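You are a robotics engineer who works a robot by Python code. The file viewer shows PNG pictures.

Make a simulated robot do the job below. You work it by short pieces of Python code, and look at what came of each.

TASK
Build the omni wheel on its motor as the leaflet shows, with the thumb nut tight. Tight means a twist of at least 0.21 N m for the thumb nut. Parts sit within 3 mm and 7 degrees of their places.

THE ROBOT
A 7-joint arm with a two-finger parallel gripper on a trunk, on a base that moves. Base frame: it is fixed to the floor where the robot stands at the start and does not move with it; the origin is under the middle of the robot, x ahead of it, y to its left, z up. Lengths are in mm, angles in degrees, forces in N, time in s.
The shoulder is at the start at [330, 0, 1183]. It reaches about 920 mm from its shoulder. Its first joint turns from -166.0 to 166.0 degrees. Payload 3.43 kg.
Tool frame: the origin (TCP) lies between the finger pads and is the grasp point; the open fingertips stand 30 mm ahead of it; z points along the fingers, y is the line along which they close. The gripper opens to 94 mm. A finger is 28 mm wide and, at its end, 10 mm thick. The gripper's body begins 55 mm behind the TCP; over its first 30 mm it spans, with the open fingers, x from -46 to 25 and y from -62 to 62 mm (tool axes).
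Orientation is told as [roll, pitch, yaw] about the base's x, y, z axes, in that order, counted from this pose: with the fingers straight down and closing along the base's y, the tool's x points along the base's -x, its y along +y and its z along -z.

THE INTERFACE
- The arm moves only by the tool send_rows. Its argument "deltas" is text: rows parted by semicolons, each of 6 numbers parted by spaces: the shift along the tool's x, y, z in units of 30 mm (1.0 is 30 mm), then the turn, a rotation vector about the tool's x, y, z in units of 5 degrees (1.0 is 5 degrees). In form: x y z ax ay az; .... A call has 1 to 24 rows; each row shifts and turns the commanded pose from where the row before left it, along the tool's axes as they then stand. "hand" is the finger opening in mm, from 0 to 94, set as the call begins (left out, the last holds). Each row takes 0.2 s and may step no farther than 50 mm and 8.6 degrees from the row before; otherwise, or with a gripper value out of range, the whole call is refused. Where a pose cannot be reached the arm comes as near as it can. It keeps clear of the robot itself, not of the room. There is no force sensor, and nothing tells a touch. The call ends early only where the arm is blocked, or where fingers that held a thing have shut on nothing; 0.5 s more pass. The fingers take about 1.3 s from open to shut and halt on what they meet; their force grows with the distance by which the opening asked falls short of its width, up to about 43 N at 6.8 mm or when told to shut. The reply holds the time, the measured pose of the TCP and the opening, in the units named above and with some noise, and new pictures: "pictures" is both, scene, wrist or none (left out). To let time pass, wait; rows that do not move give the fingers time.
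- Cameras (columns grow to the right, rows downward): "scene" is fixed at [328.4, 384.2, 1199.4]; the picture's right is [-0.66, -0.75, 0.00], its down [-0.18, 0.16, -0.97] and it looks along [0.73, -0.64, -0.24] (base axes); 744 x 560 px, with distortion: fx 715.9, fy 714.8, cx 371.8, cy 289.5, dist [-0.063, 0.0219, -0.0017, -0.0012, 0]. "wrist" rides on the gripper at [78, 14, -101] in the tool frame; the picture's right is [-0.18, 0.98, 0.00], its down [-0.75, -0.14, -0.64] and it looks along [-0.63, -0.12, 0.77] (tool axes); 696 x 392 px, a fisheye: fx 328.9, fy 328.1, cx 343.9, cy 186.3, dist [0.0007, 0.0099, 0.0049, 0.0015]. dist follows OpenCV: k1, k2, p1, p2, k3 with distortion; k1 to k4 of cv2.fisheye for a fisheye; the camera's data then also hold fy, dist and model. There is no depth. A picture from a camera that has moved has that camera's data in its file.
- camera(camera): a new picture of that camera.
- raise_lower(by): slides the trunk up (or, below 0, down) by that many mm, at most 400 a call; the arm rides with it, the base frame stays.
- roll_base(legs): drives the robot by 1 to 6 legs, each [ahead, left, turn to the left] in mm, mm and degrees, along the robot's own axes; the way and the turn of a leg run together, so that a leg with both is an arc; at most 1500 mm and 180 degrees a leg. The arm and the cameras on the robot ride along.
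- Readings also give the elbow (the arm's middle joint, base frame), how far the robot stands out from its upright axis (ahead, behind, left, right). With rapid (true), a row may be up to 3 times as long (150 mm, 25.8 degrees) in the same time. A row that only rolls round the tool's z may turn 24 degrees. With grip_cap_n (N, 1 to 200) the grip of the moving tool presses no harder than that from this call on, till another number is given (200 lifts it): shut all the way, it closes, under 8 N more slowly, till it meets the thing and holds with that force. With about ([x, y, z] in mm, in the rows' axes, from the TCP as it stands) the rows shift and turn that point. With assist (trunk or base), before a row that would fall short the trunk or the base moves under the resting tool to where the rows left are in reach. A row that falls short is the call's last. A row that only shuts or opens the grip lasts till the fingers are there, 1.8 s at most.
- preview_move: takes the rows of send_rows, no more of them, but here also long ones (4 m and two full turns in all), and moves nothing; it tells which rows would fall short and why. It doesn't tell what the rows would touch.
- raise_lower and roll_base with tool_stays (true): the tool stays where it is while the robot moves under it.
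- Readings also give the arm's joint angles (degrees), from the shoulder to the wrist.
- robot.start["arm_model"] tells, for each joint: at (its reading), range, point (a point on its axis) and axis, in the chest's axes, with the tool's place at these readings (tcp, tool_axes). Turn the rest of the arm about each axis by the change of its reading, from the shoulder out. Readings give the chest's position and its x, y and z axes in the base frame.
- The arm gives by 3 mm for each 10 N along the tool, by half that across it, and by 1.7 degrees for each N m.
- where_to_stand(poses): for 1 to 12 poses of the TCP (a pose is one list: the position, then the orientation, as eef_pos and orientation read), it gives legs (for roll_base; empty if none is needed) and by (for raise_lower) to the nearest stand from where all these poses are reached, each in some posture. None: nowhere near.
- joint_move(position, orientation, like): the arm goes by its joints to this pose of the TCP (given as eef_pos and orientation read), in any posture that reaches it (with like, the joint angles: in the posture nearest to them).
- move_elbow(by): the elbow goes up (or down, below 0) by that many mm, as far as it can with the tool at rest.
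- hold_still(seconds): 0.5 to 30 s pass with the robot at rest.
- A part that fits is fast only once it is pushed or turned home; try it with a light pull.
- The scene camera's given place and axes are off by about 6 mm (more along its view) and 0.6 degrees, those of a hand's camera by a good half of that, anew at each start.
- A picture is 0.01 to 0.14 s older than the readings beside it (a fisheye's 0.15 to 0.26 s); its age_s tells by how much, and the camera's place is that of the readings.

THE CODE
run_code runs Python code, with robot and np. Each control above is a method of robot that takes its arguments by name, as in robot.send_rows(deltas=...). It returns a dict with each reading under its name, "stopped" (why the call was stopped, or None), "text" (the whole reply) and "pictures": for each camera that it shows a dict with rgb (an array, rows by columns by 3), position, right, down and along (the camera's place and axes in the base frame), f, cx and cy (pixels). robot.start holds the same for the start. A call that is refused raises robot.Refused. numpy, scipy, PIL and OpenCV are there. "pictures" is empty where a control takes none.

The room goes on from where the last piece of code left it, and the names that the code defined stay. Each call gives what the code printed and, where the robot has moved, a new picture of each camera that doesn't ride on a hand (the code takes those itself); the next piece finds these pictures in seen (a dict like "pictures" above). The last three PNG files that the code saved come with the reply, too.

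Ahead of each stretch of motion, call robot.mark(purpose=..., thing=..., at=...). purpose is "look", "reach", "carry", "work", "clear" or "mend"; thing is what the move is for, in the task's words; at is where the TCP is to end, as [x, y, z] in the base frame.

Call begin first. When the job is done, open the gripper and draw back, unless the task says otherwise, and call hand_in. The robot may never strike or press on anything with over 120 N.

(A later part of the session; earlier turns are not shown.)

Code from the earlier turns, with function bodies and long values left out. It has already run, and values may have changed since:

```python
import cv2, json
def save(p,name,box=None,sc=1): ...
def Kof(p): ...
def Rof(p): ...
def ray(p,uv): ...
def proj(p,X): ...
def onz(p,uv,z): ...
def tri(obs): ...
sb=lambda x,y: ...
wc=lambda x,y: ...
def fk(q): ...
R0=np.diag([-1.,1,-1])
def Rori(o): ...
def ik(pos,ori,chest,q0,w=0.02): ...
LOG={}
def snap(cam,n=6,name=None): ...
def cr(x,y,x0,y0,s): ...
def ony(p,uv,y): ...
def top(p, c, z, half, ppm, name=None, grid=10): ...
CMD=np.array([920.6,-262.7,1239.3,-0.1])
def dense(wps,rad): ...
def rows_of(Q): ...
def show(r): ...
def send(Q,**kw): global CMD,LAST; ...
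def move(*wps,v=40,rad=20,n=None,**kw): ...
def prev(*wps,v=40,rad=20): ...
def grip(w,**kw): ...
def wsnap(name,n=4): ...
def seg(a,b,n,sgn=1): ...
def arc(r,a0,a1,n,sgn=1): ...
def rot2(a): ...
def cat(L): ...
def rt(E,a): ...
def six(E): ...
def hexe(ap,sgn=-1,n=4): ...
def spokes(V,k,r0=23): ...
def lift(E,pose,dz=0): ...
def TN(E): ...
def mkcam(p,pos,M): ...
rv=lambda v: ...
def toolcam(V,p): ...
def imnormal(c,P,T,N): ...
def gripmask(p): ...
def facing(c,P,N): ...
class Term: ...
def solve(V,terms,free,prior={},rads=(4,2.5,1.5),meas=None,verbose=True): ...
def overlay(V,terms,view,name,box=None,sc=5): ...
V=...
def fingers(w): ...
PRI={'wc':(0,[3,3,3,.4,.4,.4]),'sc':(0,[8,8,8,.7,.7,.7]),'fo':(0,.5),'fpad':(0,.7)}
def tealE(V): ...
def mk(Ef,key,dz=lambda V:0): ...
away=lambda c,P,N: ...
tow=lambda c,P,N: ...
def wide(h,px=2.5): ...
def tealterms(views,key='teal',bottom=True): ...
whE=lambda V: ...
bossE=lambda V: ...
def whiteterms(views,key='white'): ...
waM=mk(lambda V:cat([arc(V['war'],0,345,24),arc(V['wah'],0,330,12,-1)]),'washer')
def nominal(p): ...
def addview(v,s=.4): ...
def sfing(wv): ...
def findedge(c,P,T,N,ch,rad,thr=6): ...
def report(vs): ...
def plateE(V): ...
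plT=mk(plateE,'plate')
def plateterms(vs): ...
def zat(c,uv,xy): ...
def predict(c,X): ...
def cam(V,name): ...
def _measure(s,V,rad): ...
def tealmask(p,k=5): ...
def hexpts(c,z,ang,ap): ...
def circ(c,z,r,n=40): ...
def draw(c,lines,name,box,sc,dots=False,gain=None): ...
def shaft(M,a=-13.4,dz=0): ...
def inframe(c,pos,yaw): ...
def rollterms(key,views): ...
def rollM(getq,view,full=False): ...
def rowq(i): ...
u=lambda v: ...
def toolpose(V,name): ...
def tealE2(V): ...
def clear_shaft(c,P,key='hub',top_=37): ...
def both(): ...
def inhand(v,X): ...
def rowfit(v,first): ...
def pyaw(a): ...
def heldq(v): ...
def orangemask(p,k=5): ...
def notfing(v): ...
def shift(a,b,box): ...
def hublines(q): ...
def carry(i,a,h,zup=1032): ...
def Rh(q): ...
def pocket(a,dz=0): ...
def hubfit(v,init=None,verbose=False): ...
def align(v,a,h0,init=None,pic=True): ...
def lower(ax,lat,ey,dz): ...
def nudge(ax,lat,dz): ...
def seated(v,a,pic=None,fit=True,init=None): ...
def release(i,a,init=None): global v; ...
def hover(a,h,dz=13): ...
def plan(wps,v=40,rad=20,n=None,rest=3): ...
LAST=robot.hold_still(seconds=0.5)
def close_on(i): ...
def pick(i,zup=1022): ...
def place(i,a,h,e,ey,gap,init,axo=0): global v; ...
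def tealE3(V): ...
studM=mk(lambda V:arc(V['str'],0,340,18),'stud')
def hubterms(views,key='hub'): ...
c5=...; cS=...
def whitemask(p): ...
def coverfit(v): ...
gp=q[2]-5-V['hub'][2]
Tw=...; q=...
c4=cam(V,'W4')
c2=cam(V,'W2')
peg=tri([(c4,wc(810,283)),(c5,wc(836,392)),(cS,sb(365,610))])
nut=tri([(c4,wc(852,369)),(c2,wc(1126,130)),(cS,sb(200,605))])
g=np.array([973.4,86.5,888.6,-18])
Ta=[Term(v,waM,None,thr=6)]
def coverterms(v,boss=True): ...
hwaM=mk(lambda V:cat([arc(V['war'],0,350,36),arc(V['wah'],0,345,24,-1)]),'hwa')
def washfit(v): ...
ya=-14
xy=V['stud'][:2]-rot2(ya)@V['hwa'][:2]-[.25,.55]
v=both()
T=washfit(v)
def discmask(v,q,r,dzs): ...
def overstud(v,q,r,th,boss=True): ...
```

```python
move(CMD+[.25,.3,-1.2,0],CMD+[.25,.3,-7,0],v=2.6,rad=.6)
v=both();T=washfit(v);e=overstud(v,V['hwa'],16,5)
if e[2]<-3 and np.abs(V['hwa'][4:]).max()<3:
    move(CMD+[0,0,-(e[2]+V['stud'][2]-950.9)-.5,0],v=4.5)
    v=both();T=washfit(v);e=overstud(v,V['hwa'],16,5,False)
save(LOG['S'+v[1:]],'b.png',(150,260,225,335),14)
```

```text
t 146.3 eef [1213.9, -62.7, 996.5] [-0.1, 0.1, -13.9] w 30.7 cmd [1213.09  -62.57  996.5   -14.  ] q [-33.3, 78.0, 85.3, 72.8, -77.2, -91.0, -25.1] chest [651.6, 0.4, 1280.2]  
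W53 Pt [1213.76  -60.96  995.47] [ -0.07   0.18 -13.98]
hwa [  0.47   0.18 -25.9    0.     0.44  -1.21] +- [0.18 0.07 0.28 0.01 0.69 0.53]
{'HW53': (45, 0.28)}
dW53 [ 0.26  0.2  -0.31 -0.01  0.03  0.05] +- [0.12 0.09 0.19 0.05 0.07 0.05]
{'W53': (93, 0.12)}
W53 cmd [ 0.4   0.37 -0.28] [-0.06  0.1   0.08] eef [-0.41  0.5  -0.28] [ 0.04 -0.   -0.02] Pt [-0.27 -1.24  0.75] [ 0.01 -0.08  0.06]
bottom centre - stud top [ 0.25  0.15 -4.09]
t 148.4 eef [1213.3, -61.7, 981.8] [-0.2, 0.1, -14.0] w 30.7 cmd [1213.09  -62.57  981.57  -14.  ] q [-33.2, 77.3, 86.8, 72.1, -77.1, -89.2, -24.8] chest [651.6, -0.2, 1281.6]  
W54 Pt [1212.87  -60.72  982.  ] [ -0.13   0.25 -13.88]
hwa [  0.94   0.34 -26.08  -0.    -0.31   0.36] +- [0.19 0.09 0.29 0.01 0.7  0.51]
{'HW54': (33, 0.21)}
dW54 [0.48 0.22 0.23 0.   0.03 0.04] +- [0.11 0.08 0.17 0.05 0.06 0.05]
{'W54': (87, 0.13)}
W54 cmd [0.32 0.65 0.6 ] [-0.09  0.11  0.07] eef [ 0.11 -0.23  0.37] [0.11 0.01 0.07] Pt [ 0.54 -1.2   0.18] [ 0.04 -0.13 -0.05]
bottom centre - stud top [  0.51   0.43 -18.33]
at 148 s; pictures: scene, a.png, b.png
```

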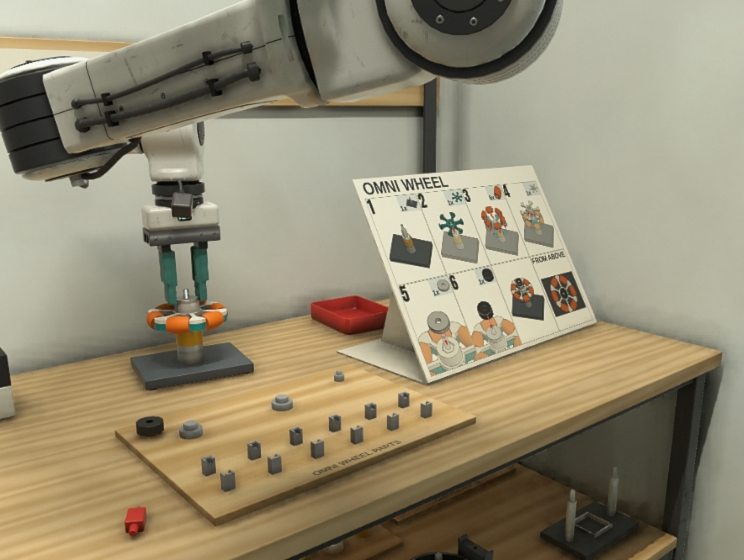

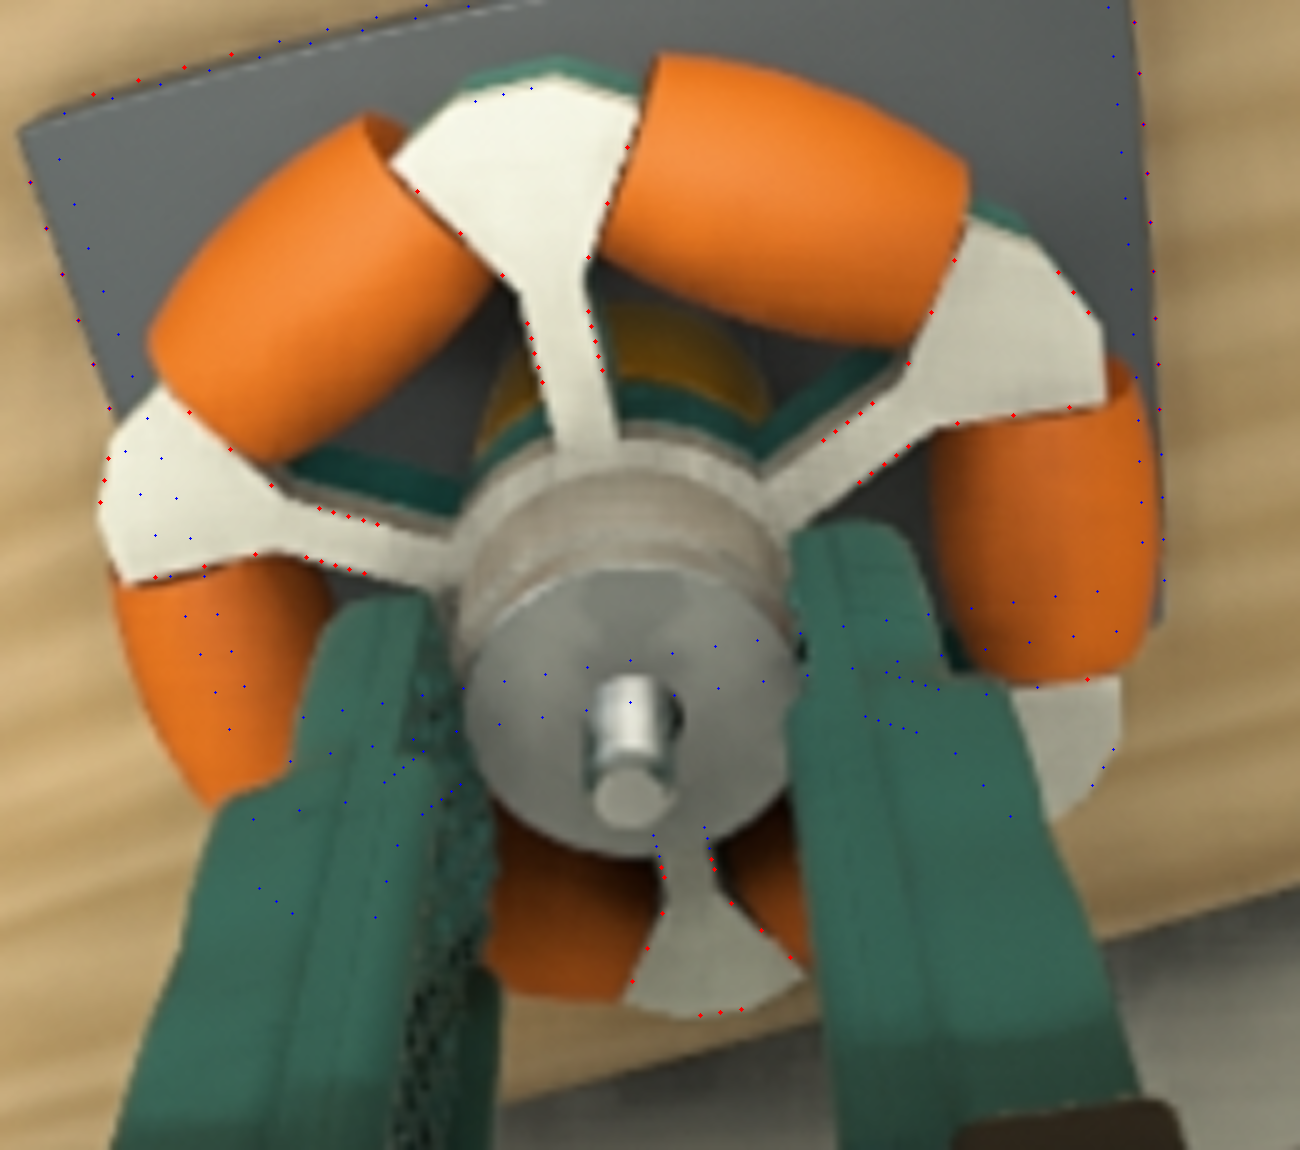

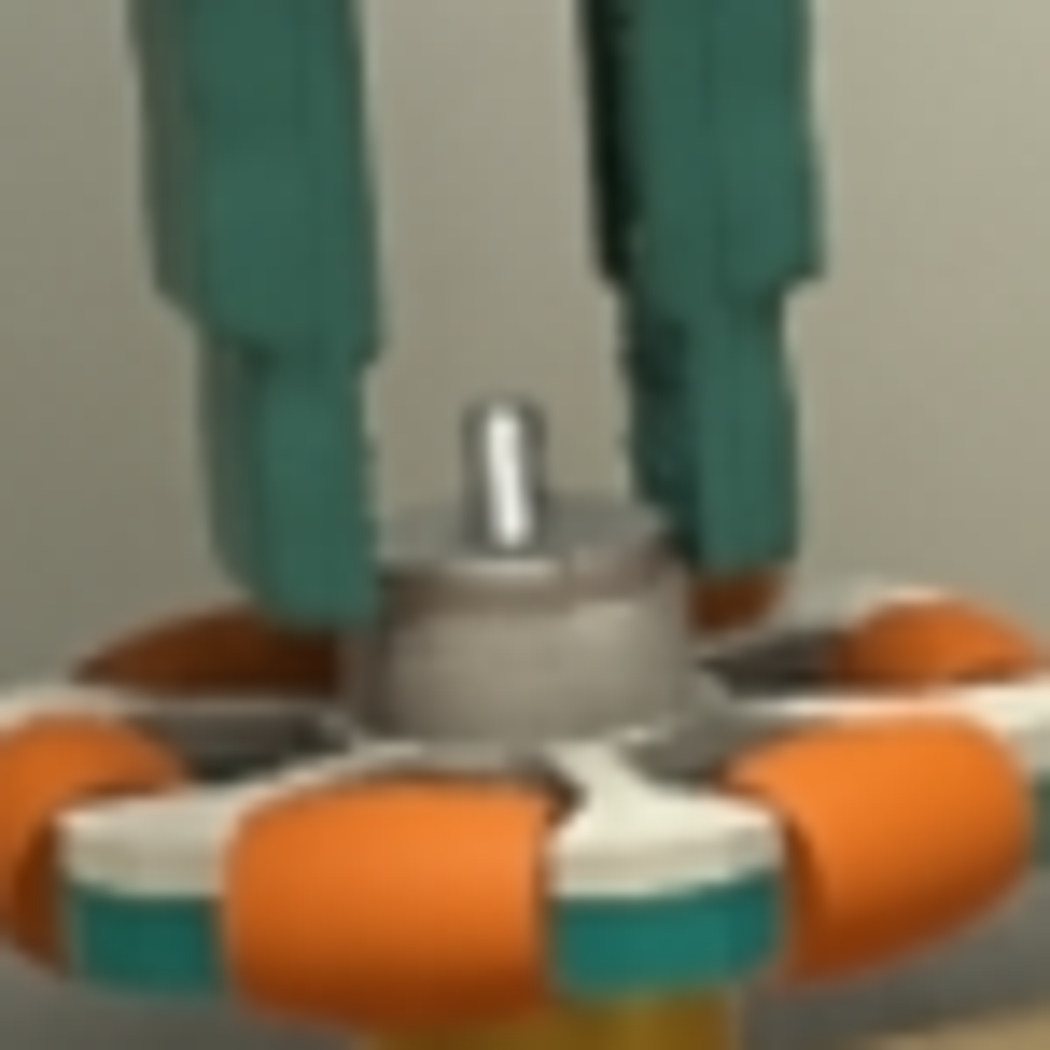

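```python
robot.mark(purpose='clear',thing='washer',at=[CMD[0],CMD[1],1012])
grip(44);v=both();save(LOG[v],'c.png',(220,0,480,230),4)
def topg(c,cen,z,half,ppm,name,g=2.5,grid=5):
    c=dict(c);c['rgb']=np.clip(c['rgb']*g,0,255);top(c,cen,z,half,ppm,name,grid)
topg(cam(V,'W4'),(1033.5,83),873.7,24,18,'a.png');topg(cam(V,'W50'),(1033.5,83),873.7,24,18,'b.png')
print('bench back',onz(cS,(100,357),851),onz(cS,(290,318),851))
```

```text
t 149.2 eef [1213.7, -61.4, 981.4] [-0.1, 0.1, -13.9] w 44.1 cmd [1213.09  -62.57  981.57  -14.  ] q [-33.2, 77.3, 86.8, 72.0, -77.0, -89.2, -24.7] chest [651.6, -0.1, 1281.6]  
W55 Pt [1213.26  -60.39  981.58] [ -0.13   0.26 -13.86]
bench back [1351.78   16.38  851.  ] [1331.86 -319.55  851.  ]
at 149 s; pictures: scene, c.png, a.png, b.png
```

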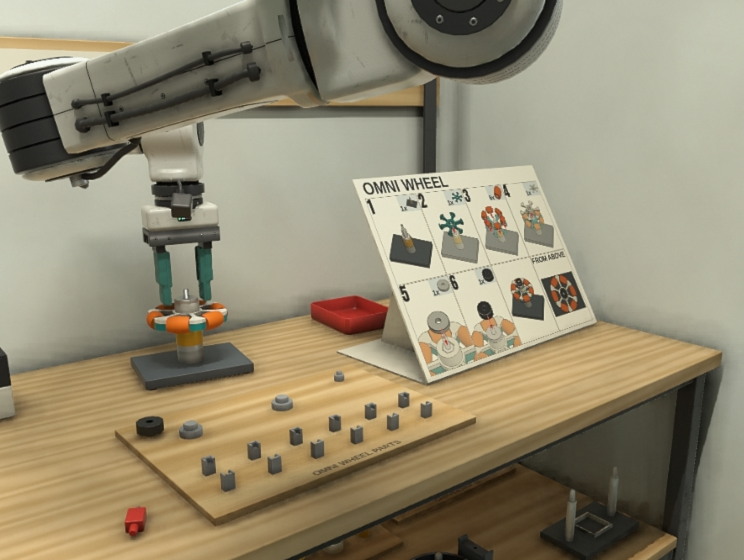

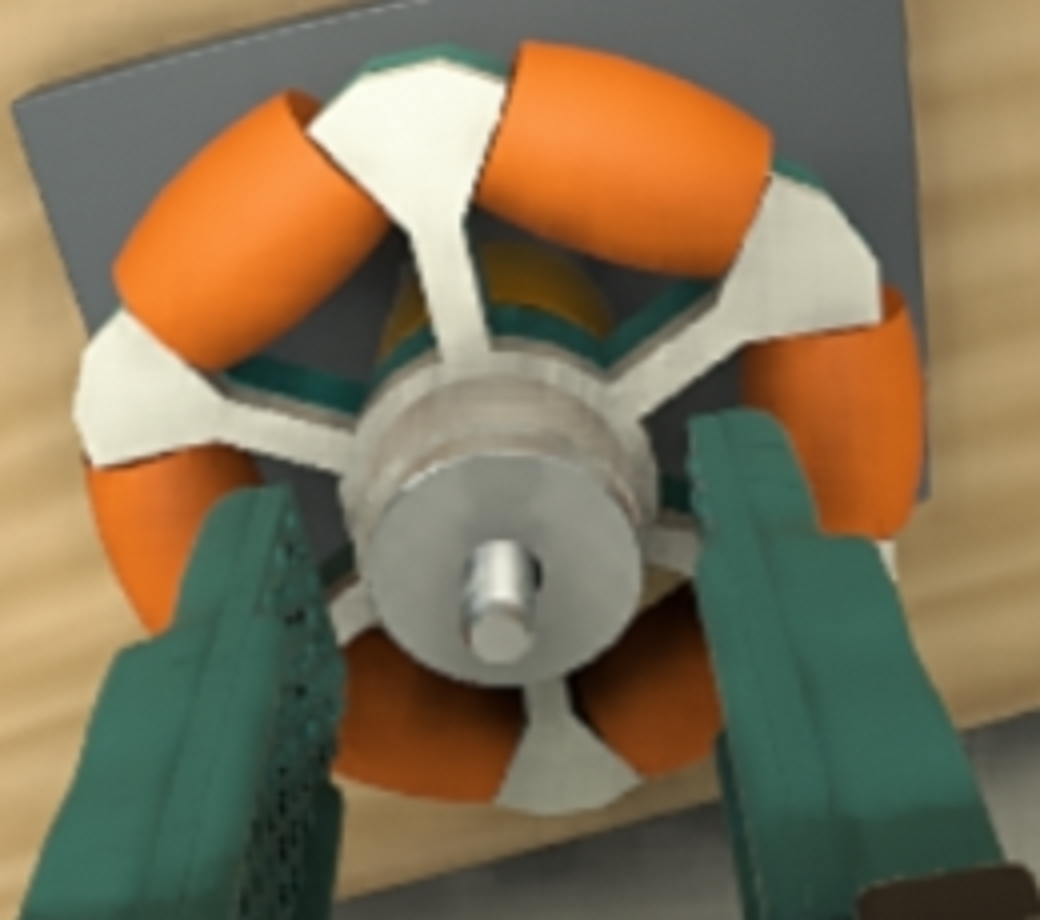

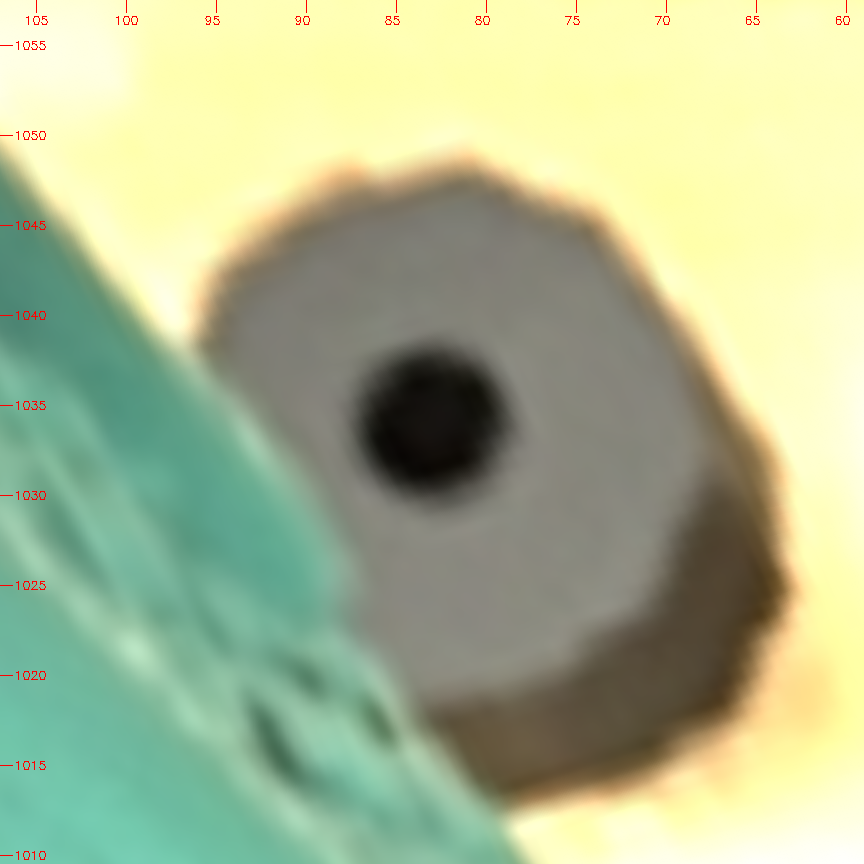

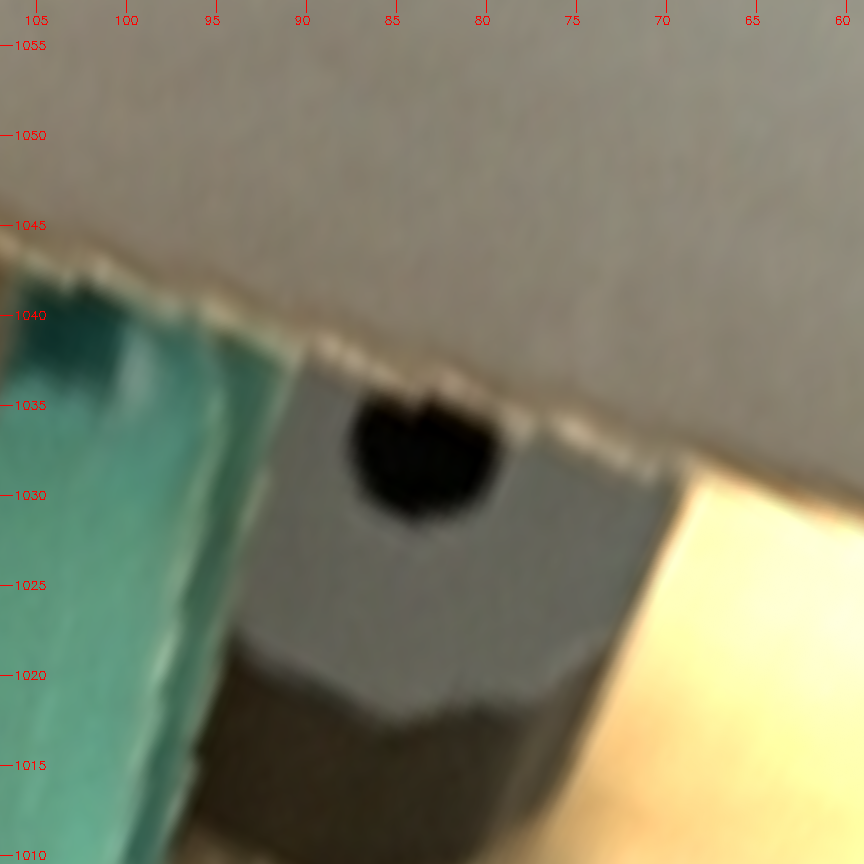

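```python
g=np.array([1033.7,82.7,890.4,38])
robot.mark(purpose='reach',thing='thumb nut',at=list(g[:3]))
move([CMD[0],CMD[1],1017,CMD[3]],[g[0],g[1],968,g[3]],g,v=30,rad=[12,25])
v=both()
V.update(nr=14.6,nh=4.2,nut=np.array([1033.2,83.3,873.7,8.]),nth=15.5)
def nutE(V): return cat([rt(seg([V['nr'],-1.5],[V['nr'],1.5],3),30*k) for k in range(12)])
def nutterms(views,key):
    a=mk(nutE,key);b=mk(nutE,key,lambda V:-V['nth']);hh=mk(lambda V:arc(V['nh'],0,345,24,-1),key)
    return [t for v in views for t in(Term(v,a,None,thr=2),Term(v,hh,None,thr=2),Term(v,b,None,wide(15),thr=4,w=.6))]
Tn=nutterms([v,'W4','W50','W2','S2'],'nut');solve(V,Tn,['nut','nr','nh','nth','d'+v],PRI,rads=(3,2,1.2));print(inhand(v,V['nut'][:3]));report([v])
overlay(V,Tn,v,'a.png',(280,80,420,210),8);topg(cam(V,'H'+v),(0,0),inhand(v,V['nut'][:3])[2],24,18,'b.png')
```

```text
t 152.9 eef [1034.5, 83.9, 891.7] [-0.1, 0.1, 37.7] w 44.1 cmd [1033.7   82.7  890.4   38. ] q [-72.0, 65.7, 99.5, 106.6, -64.1, -88.4, -74.8] chest [651.2, -0.6, 1278.6]  
W56 Pt [1032.47   85.37  890.92] [-0.17  0.01 37.72]
nut [1033.77   83.1   873.23    7.3 ] +- [0.11 0.07 0.1  2.06]
nr 14.87 +- 0.06
nh 4.33 +- 0.05
nth 15.3 +- 0.32
dW56 [-0.01  0.13  0.32  0.   -0.01  0.  ] +- [0.28 0.16 0.45 0.08 0.08 0.08]
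{'W56': (54, 0.39), 'W4': (48, 0.42), 'W50': (27, 0.5), 'W2': (60, 0.25), 'S2': (70, 0.13)}
[  0.04  -0.48 -18.09]
W56 cmd [-0.26  0.78  0.93] [-0.07  0.02 -0.14] eef [-1.06 -0.42 -0.37] [ 0.03 -0.08  0.16] Pt [ 0.97 -1.89  0.4 ] [0.1  0.01 0.14]
at 153 s; pictures: scene, a.png, b.png
```

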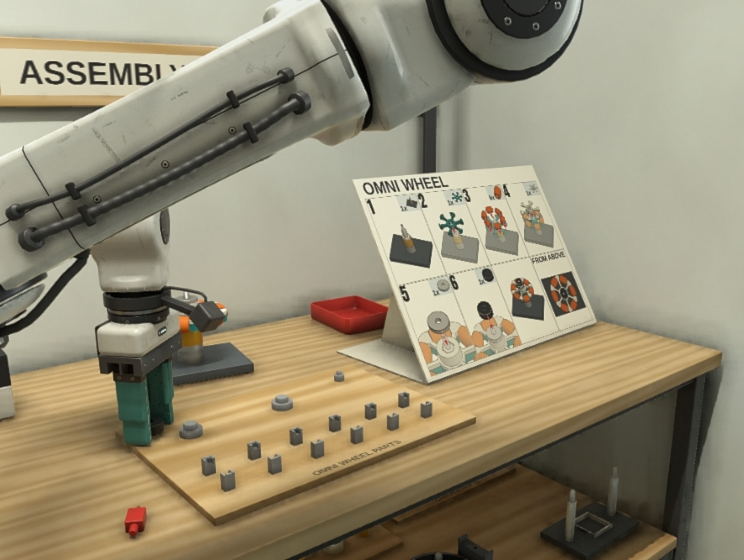

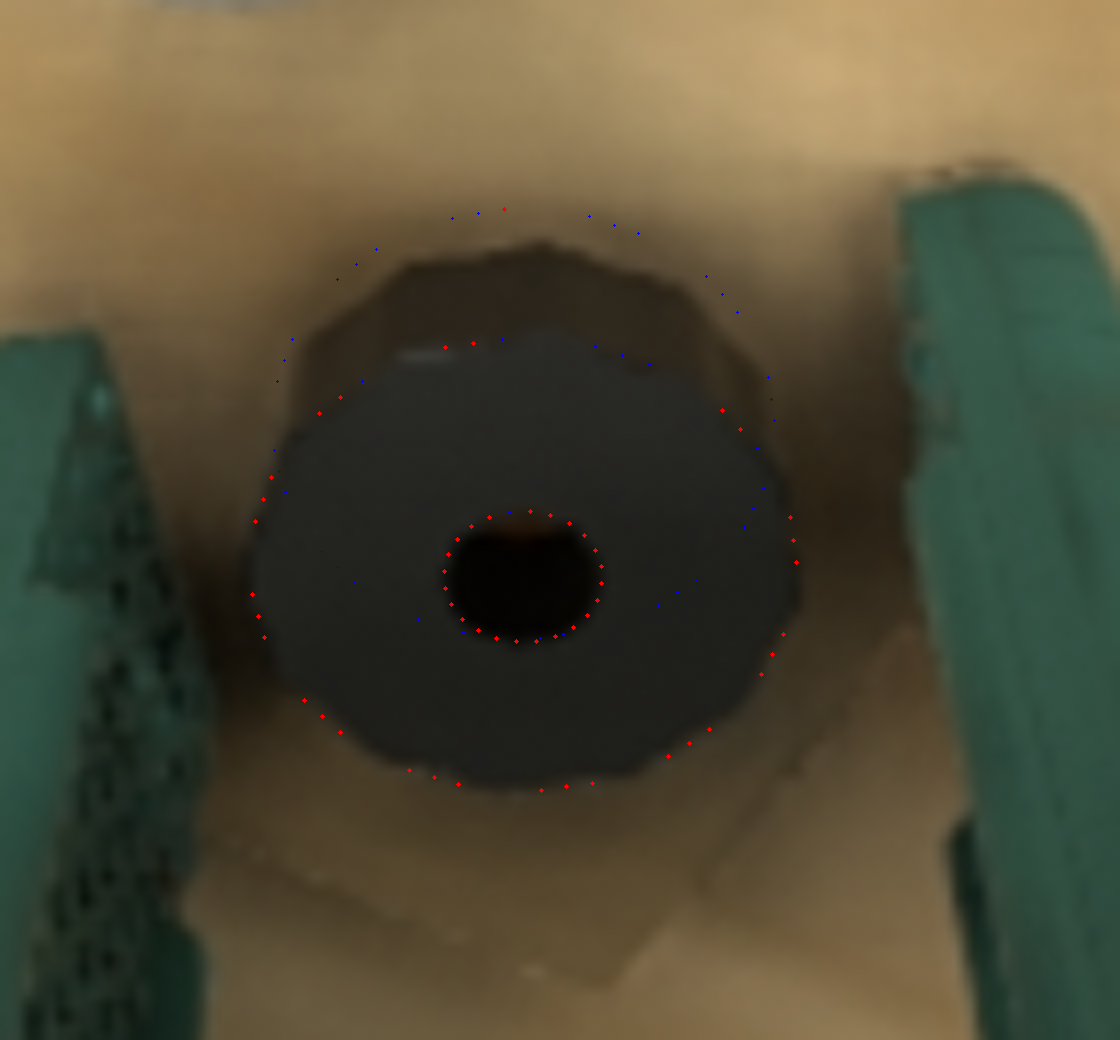

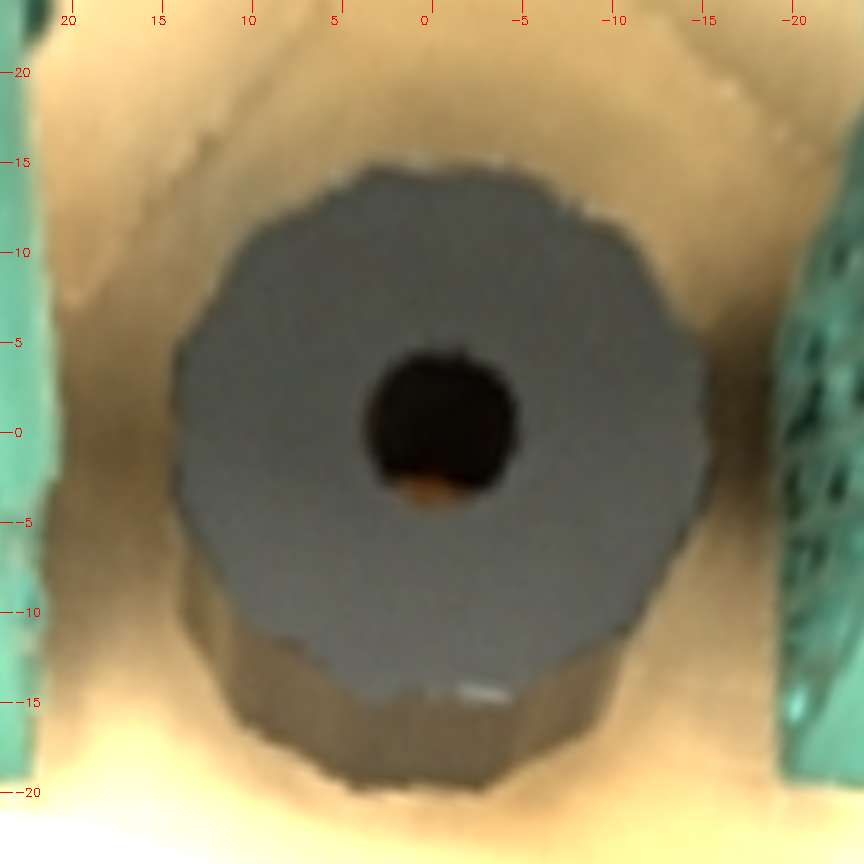

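```python
grip(0,grip_cap_n=20);assert 25<LAST['gripper_width']<32
v=both();V['hn']=np.array([0,.15,-18.1,0,0,0]);V['nth']=11.5
def nutfit(v,verbose=True):
    T=nutterms(['H'+v],'hn')[:2];solve(V,T,['hn'],{'hn':([0,.15,V['hn'][2],0,0,0],[2,1,.3,8,1,1])},rads=(2.5,1.5,1.2),verbose=verbose);return T
nutfit(v)
ya=120;xy=V['stud'][:2]-rot2(ya)@V['hn'][:2]-[.2,.45]
wp=[[*CMD[:2],990,CMD[3]+12],[*xy,1030,ya],[*xy,1006,ya]];prev(*wp,v=28,rad=[35,10])
robot.mark(purpose='carry',thing='thumb nut',at=[*xy,1001])
move(*wp,v=28,rad=[35,10])
v=both();T=nutfit(v);e=overstud(v,V['hn'],15.5,15);overlay(V,T,'H'+v,'c.png');save(LOG['S'+v[1:]],'b.png',(150,260,225,335),14)
```

```text
t 154.9 eef [1034.7, 83.6, 892.0] [-0.1, 0.2, 37.7] w 28.3 cmd [1033.7   82.7  890.4   38. ] q [-72.0, 65.6, 99.4, 106.6, -64.1, -88.5, -74.8] chest [651.3, -0.6, 1278.6]  
W57 Pt [1032.64   85.01  891.21] [-0.15  0.09 37.72]
hn [  0.7    0.04 -18.08  -0.47  -0.18   0.03] +- [0.2  0.08 0.29 3.16 0.74 0.53]
{'HW57': (43, 0.38)}
every row is in reach
t 158.8 eef [1213.5, -63.2, 1006.9] [0.1, -0.1, 120.1] w 28.3 cmd [1213.97  -63.33 1006.    120.  ] q [-32.8, 73.8, 77.6, 73.5, -71.0, -97.0, -158.0] chest [652.0, -0.7, 1280.0]  
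W58 Pt [1212.24  -62.92 1006.1 ] [  0.25  -0.19 120.09]
hn [  0.98   0.21 -18.13   1.12  -0.45   0.68] +- [0.2  0.08 0.29 2.93 0.75 0.51]
{'HW58': (41, 0.29)}
dW58 [ 1.03  1.13 -0.96  0.01 -0.04  0.04] +- [0.11 0.14 0.26 0.07 0.07 0.07]
{'W58': (67, 0.24)}
W58 cmd [ 0.43  1.11 -0.52] [ 0.05 -0.06  0.09] eef [ 0.9   0.98 -1.42] [-0.05  0.04 -0.01] Pt [ 2.15  0.7  -0.62] [-0.21  0.13  0.  ]
bottom centre - stud top [0.1  0.74 2.94]
at 159 s; pictures: scene, a.png, c.png, b.png
```

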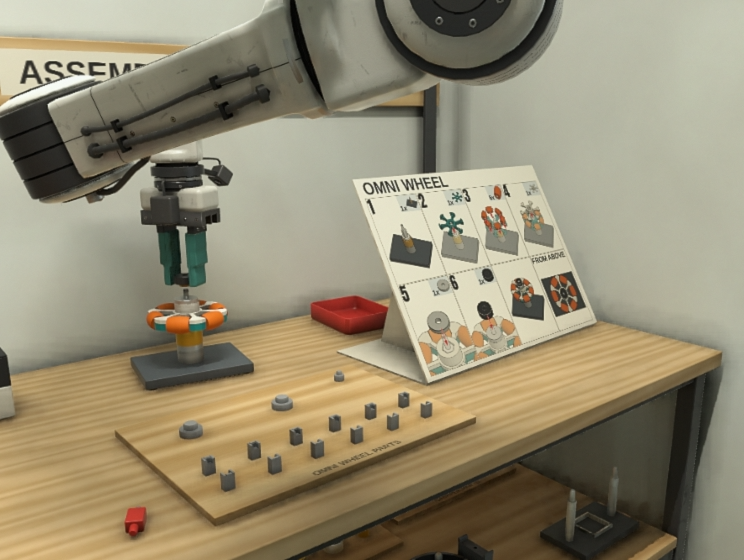

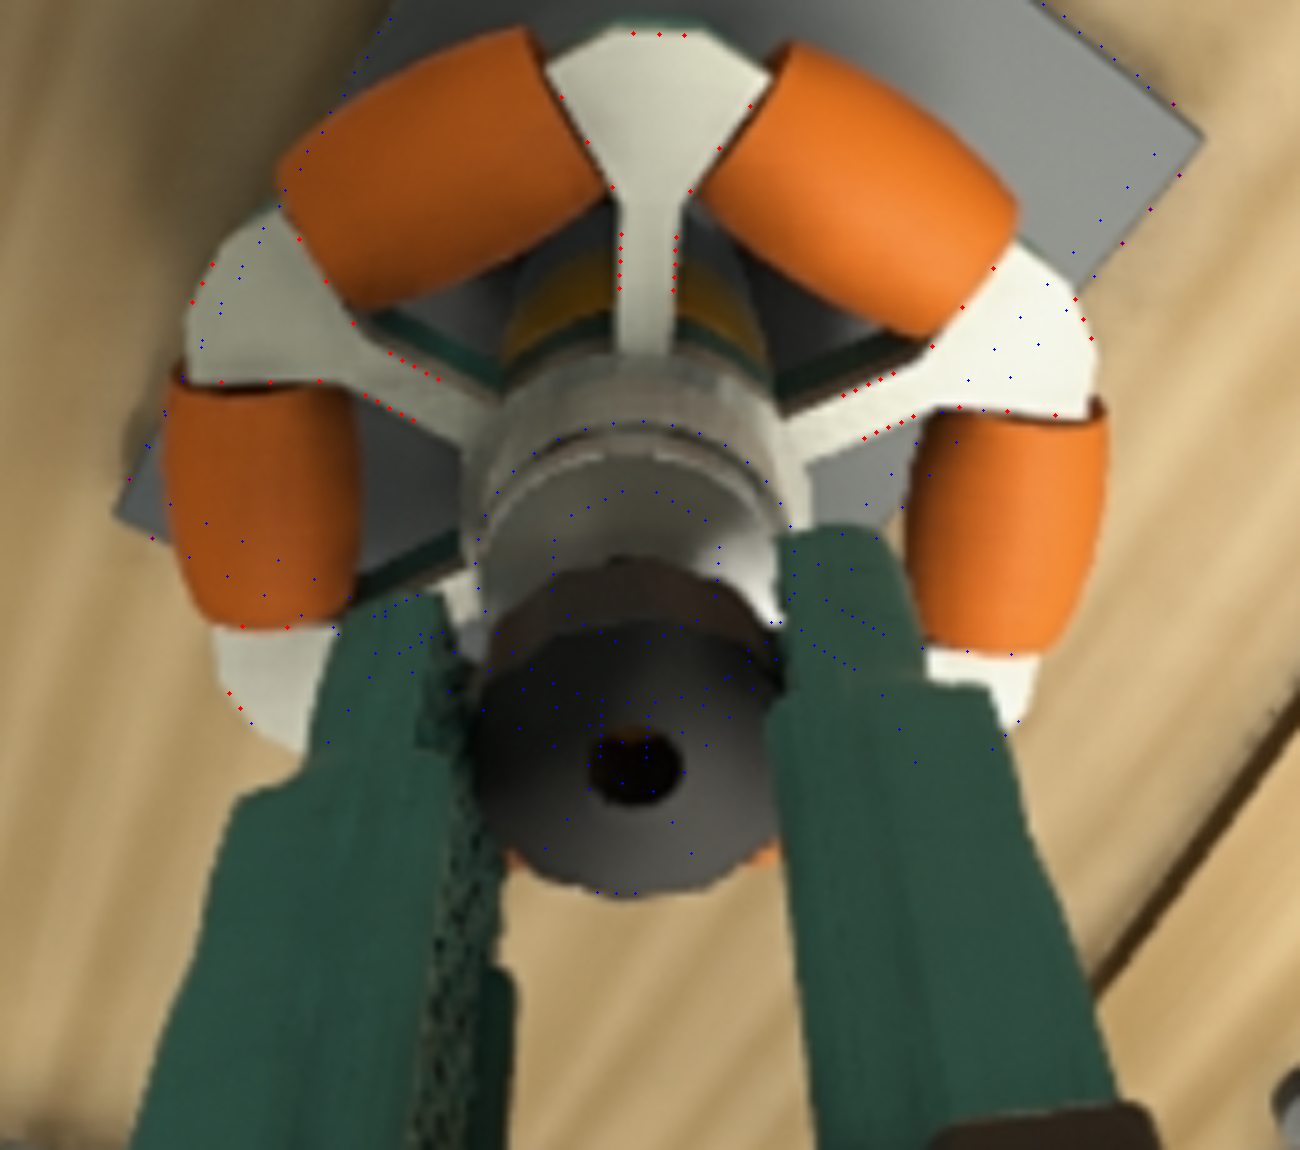

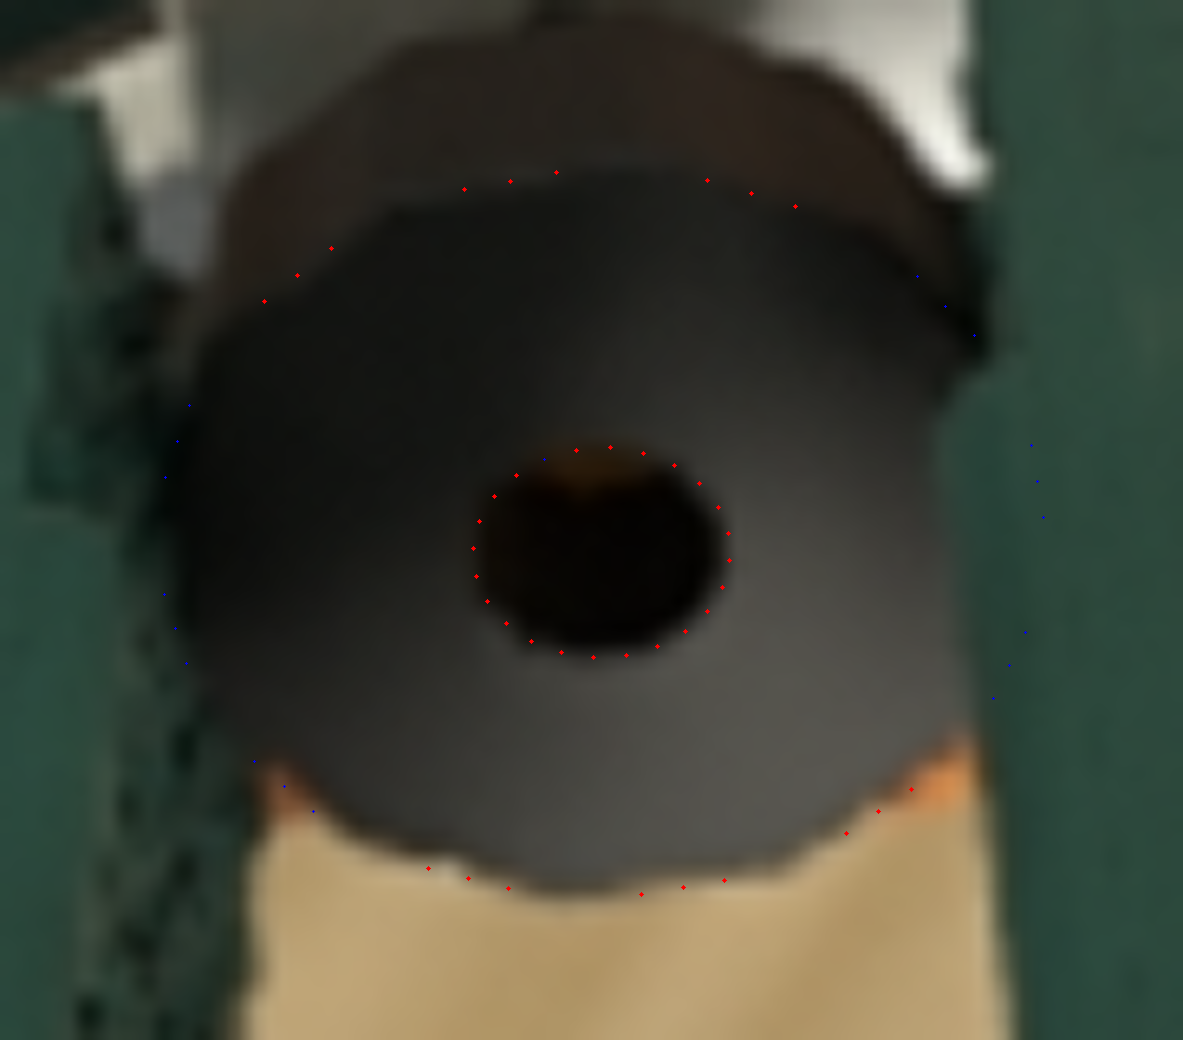

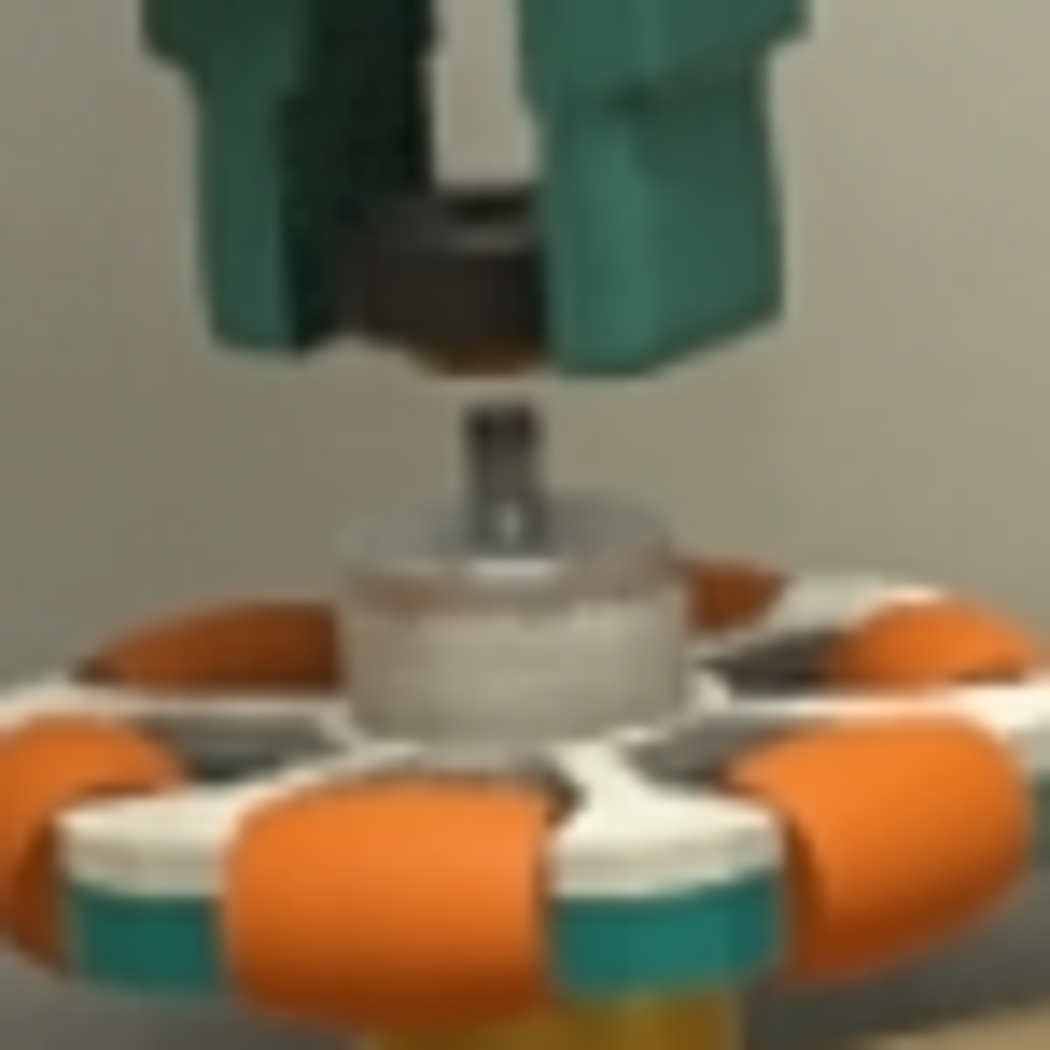

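```python
def nutstate(pics=True):
    global v
    v=both();T=nutfit(v,False);discmask(v,V['hn'],15.5,(0,-15));Tc=coverterms(v,False)[:1]+[Term(v,plT,None,away,thr=8)]
    solve(V,Tc,['d'+v],{'d'+v:(0,[.7,.7,2,.1,.1,1.5])},rads=(4,3,2,1.2),verbose=False);report([v])
    P,R_=toolpose(V,v);c=P+R_@R0@(V['hn'][:3]-[0,0,15]);print('hn',V['hn'],'nut bottom - stud top',c-V['stud'],'gap to washer',round(c[2]-955.9,2),'n',[int(t.ok.sum()) for t in Tc])
    if pics: overlay(V,Tc,v,'a.png',(220,0,480,230),4);save(LOG['S'+v[1:]],'b.png',(150,260,225,335),12)
    return c[2]-955.9
move(CMD+[-.15,-.55,-1.2,0],CMD+[-.15,-.55,-6.5,0],v=2.4,rad=.6)
gp=nutstate()
```

```text
t 160.7 eef [1214.5, -63.0, 999.2] [0.1, -0.1, 120.1] w 28.3 cmd [1213.82  -63.88  999.5   120.  ] q [-32.6, 73.2, 77.7, 73.0, -70.5, -96.4, -157.7] chest [652.0, -0.7, 1280.0]  
W59 Pt [1214.07  -62.73  999.58] [  0.22  -0.1  120.09]
W59 cmd [ 0.2   0.73 -0.8 ] [ 0.04 -0.05  0.19] eef [-0.49 -0.15 -0.5 ] [-0.06  0.05  0.09] Pt [-0.06 -0.42 -0.88] [-0.18  0.05  0.11]
hn [  0.99   0.21 -18.14  -3.77  -0.54   0.7 ] nut bottom - stud top [-0.48 -0.09 -3.86] gap to washer 9.66 n [60, 11]
at 161 s; pictures: scene, a.png, b.png
```

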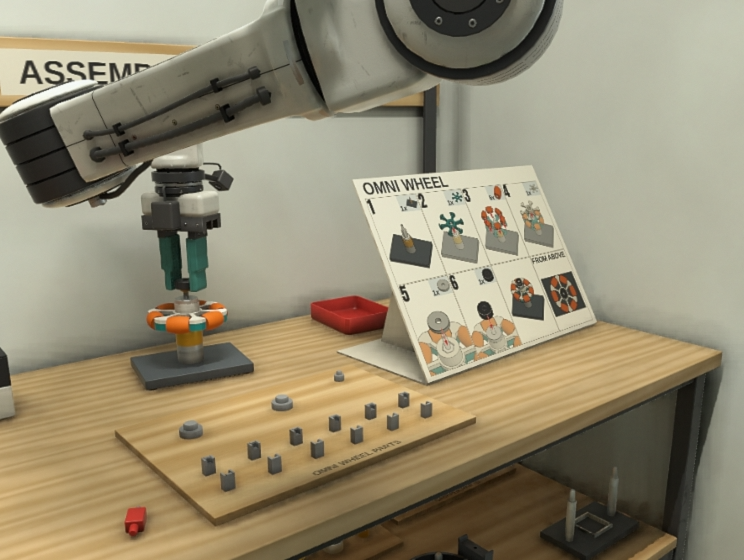

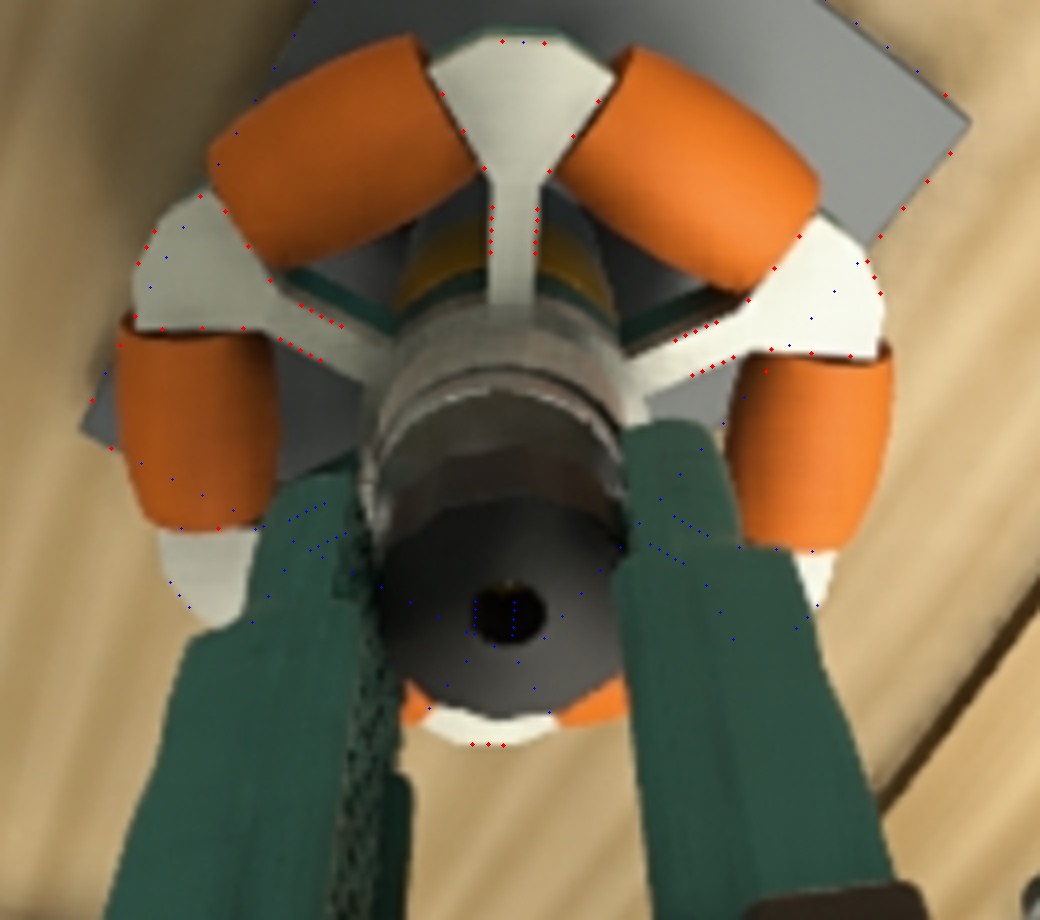

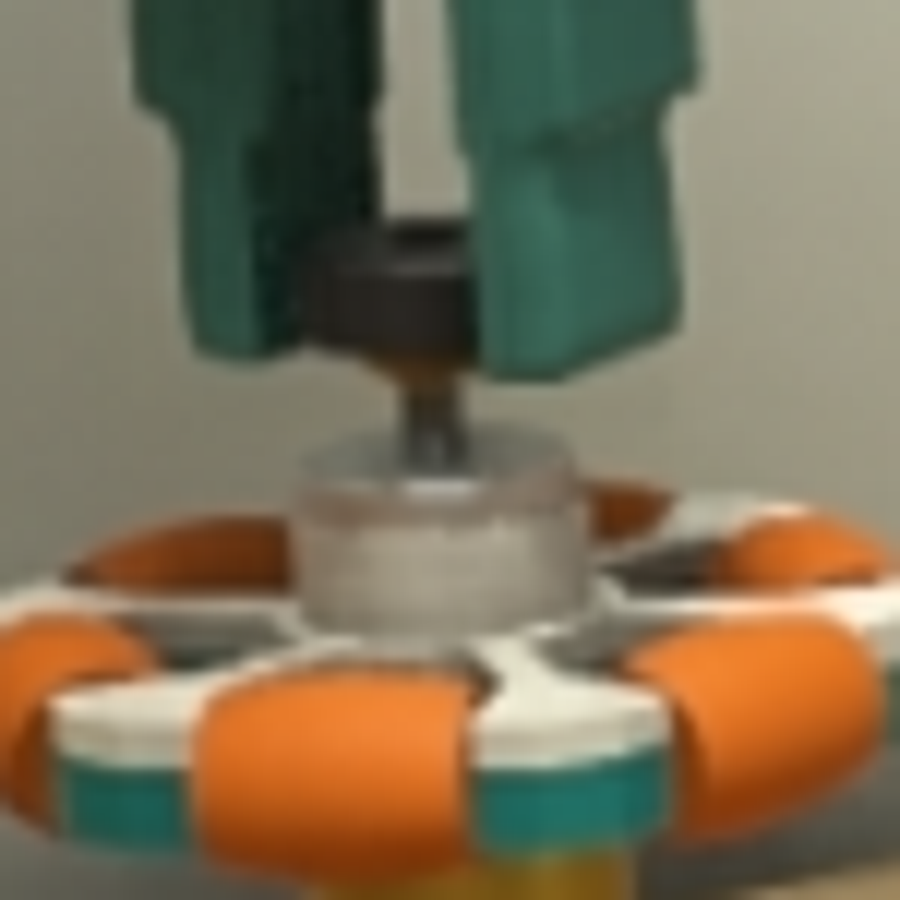

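```python
move(CMD+[.25,0,-5,0],v=2.4)
gp=nutstate();lagz=toolpose(V,v)[0][2]-CMD[2];print(lagz)
if lagz<.2:
    move(CMD+[0,0,-3.5,0],v=2.4);gp=nutstate();lagz=toolpose(V,v)[0][2]-CMD[2];print(lagz)
```

```text
t 162.6 eef [1213.3, -63.0, 995.1] [0.1, -0.2, 120.1] w 28.3 cmd [1214.07  -63.88  994.5   120.  ] q [-32.6, 72.9, 77.9, 72.8, -70.1, -96.1, -157.5] chest [652.0, -0.6, 1280.0]  
W60 Pt [1215.18  -62.8   994.56] [  0.23  -0.08 120.16]
W60 cmd [ 0.25  1.3  -0.27] [ 0.08 -0.07  0.19] eef [ 1.02  0.42 -0.87] [-0.02  0.13  0.09] Pt [-0.86  0.21 -0.33] [-0.15  0.02  0.03]
hn [  0.97   0.19 -18.14   1.83  -0.33   0.21] nut bottom - stud top [-0.18  0.47 -8.32] gap to washer 5.19 n [63, 12]
-0.2683412332996795
t 164.3 eef [1214.4, -63.0, 994.4] [0.1, -0.2, 120.1] w 28.3 cmd [1214.07  -63.88  991.    120.  ] q [-32.6, 72.7, 77.9, 72.8, -70.0, -96.1, -157.5] chest [651.8, -0.6, 1280.1]  
W61 Pt [1213.82  -62.91  993.34] [  0.2   -0.07 120.17]
W61 cmd [-0.09  1.52  1.52] [ 0.06 -0.06  0.18] eef [-0.42  0.64 -1.88] [-0.04  0.14  0.08] Pt [ 0.16  0.54 -0.82] [-0.14  0.01  0.01]
hn [  0.96   0.22 -18.13  -4.53  -0.37   0.37] nut bottom - stud top [ -0.53   0.66 -10.03] gap to washer 3.49 n [62, 8]
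1.520928998264253
at 164 s; pictures: scene, a.png, b.png
```

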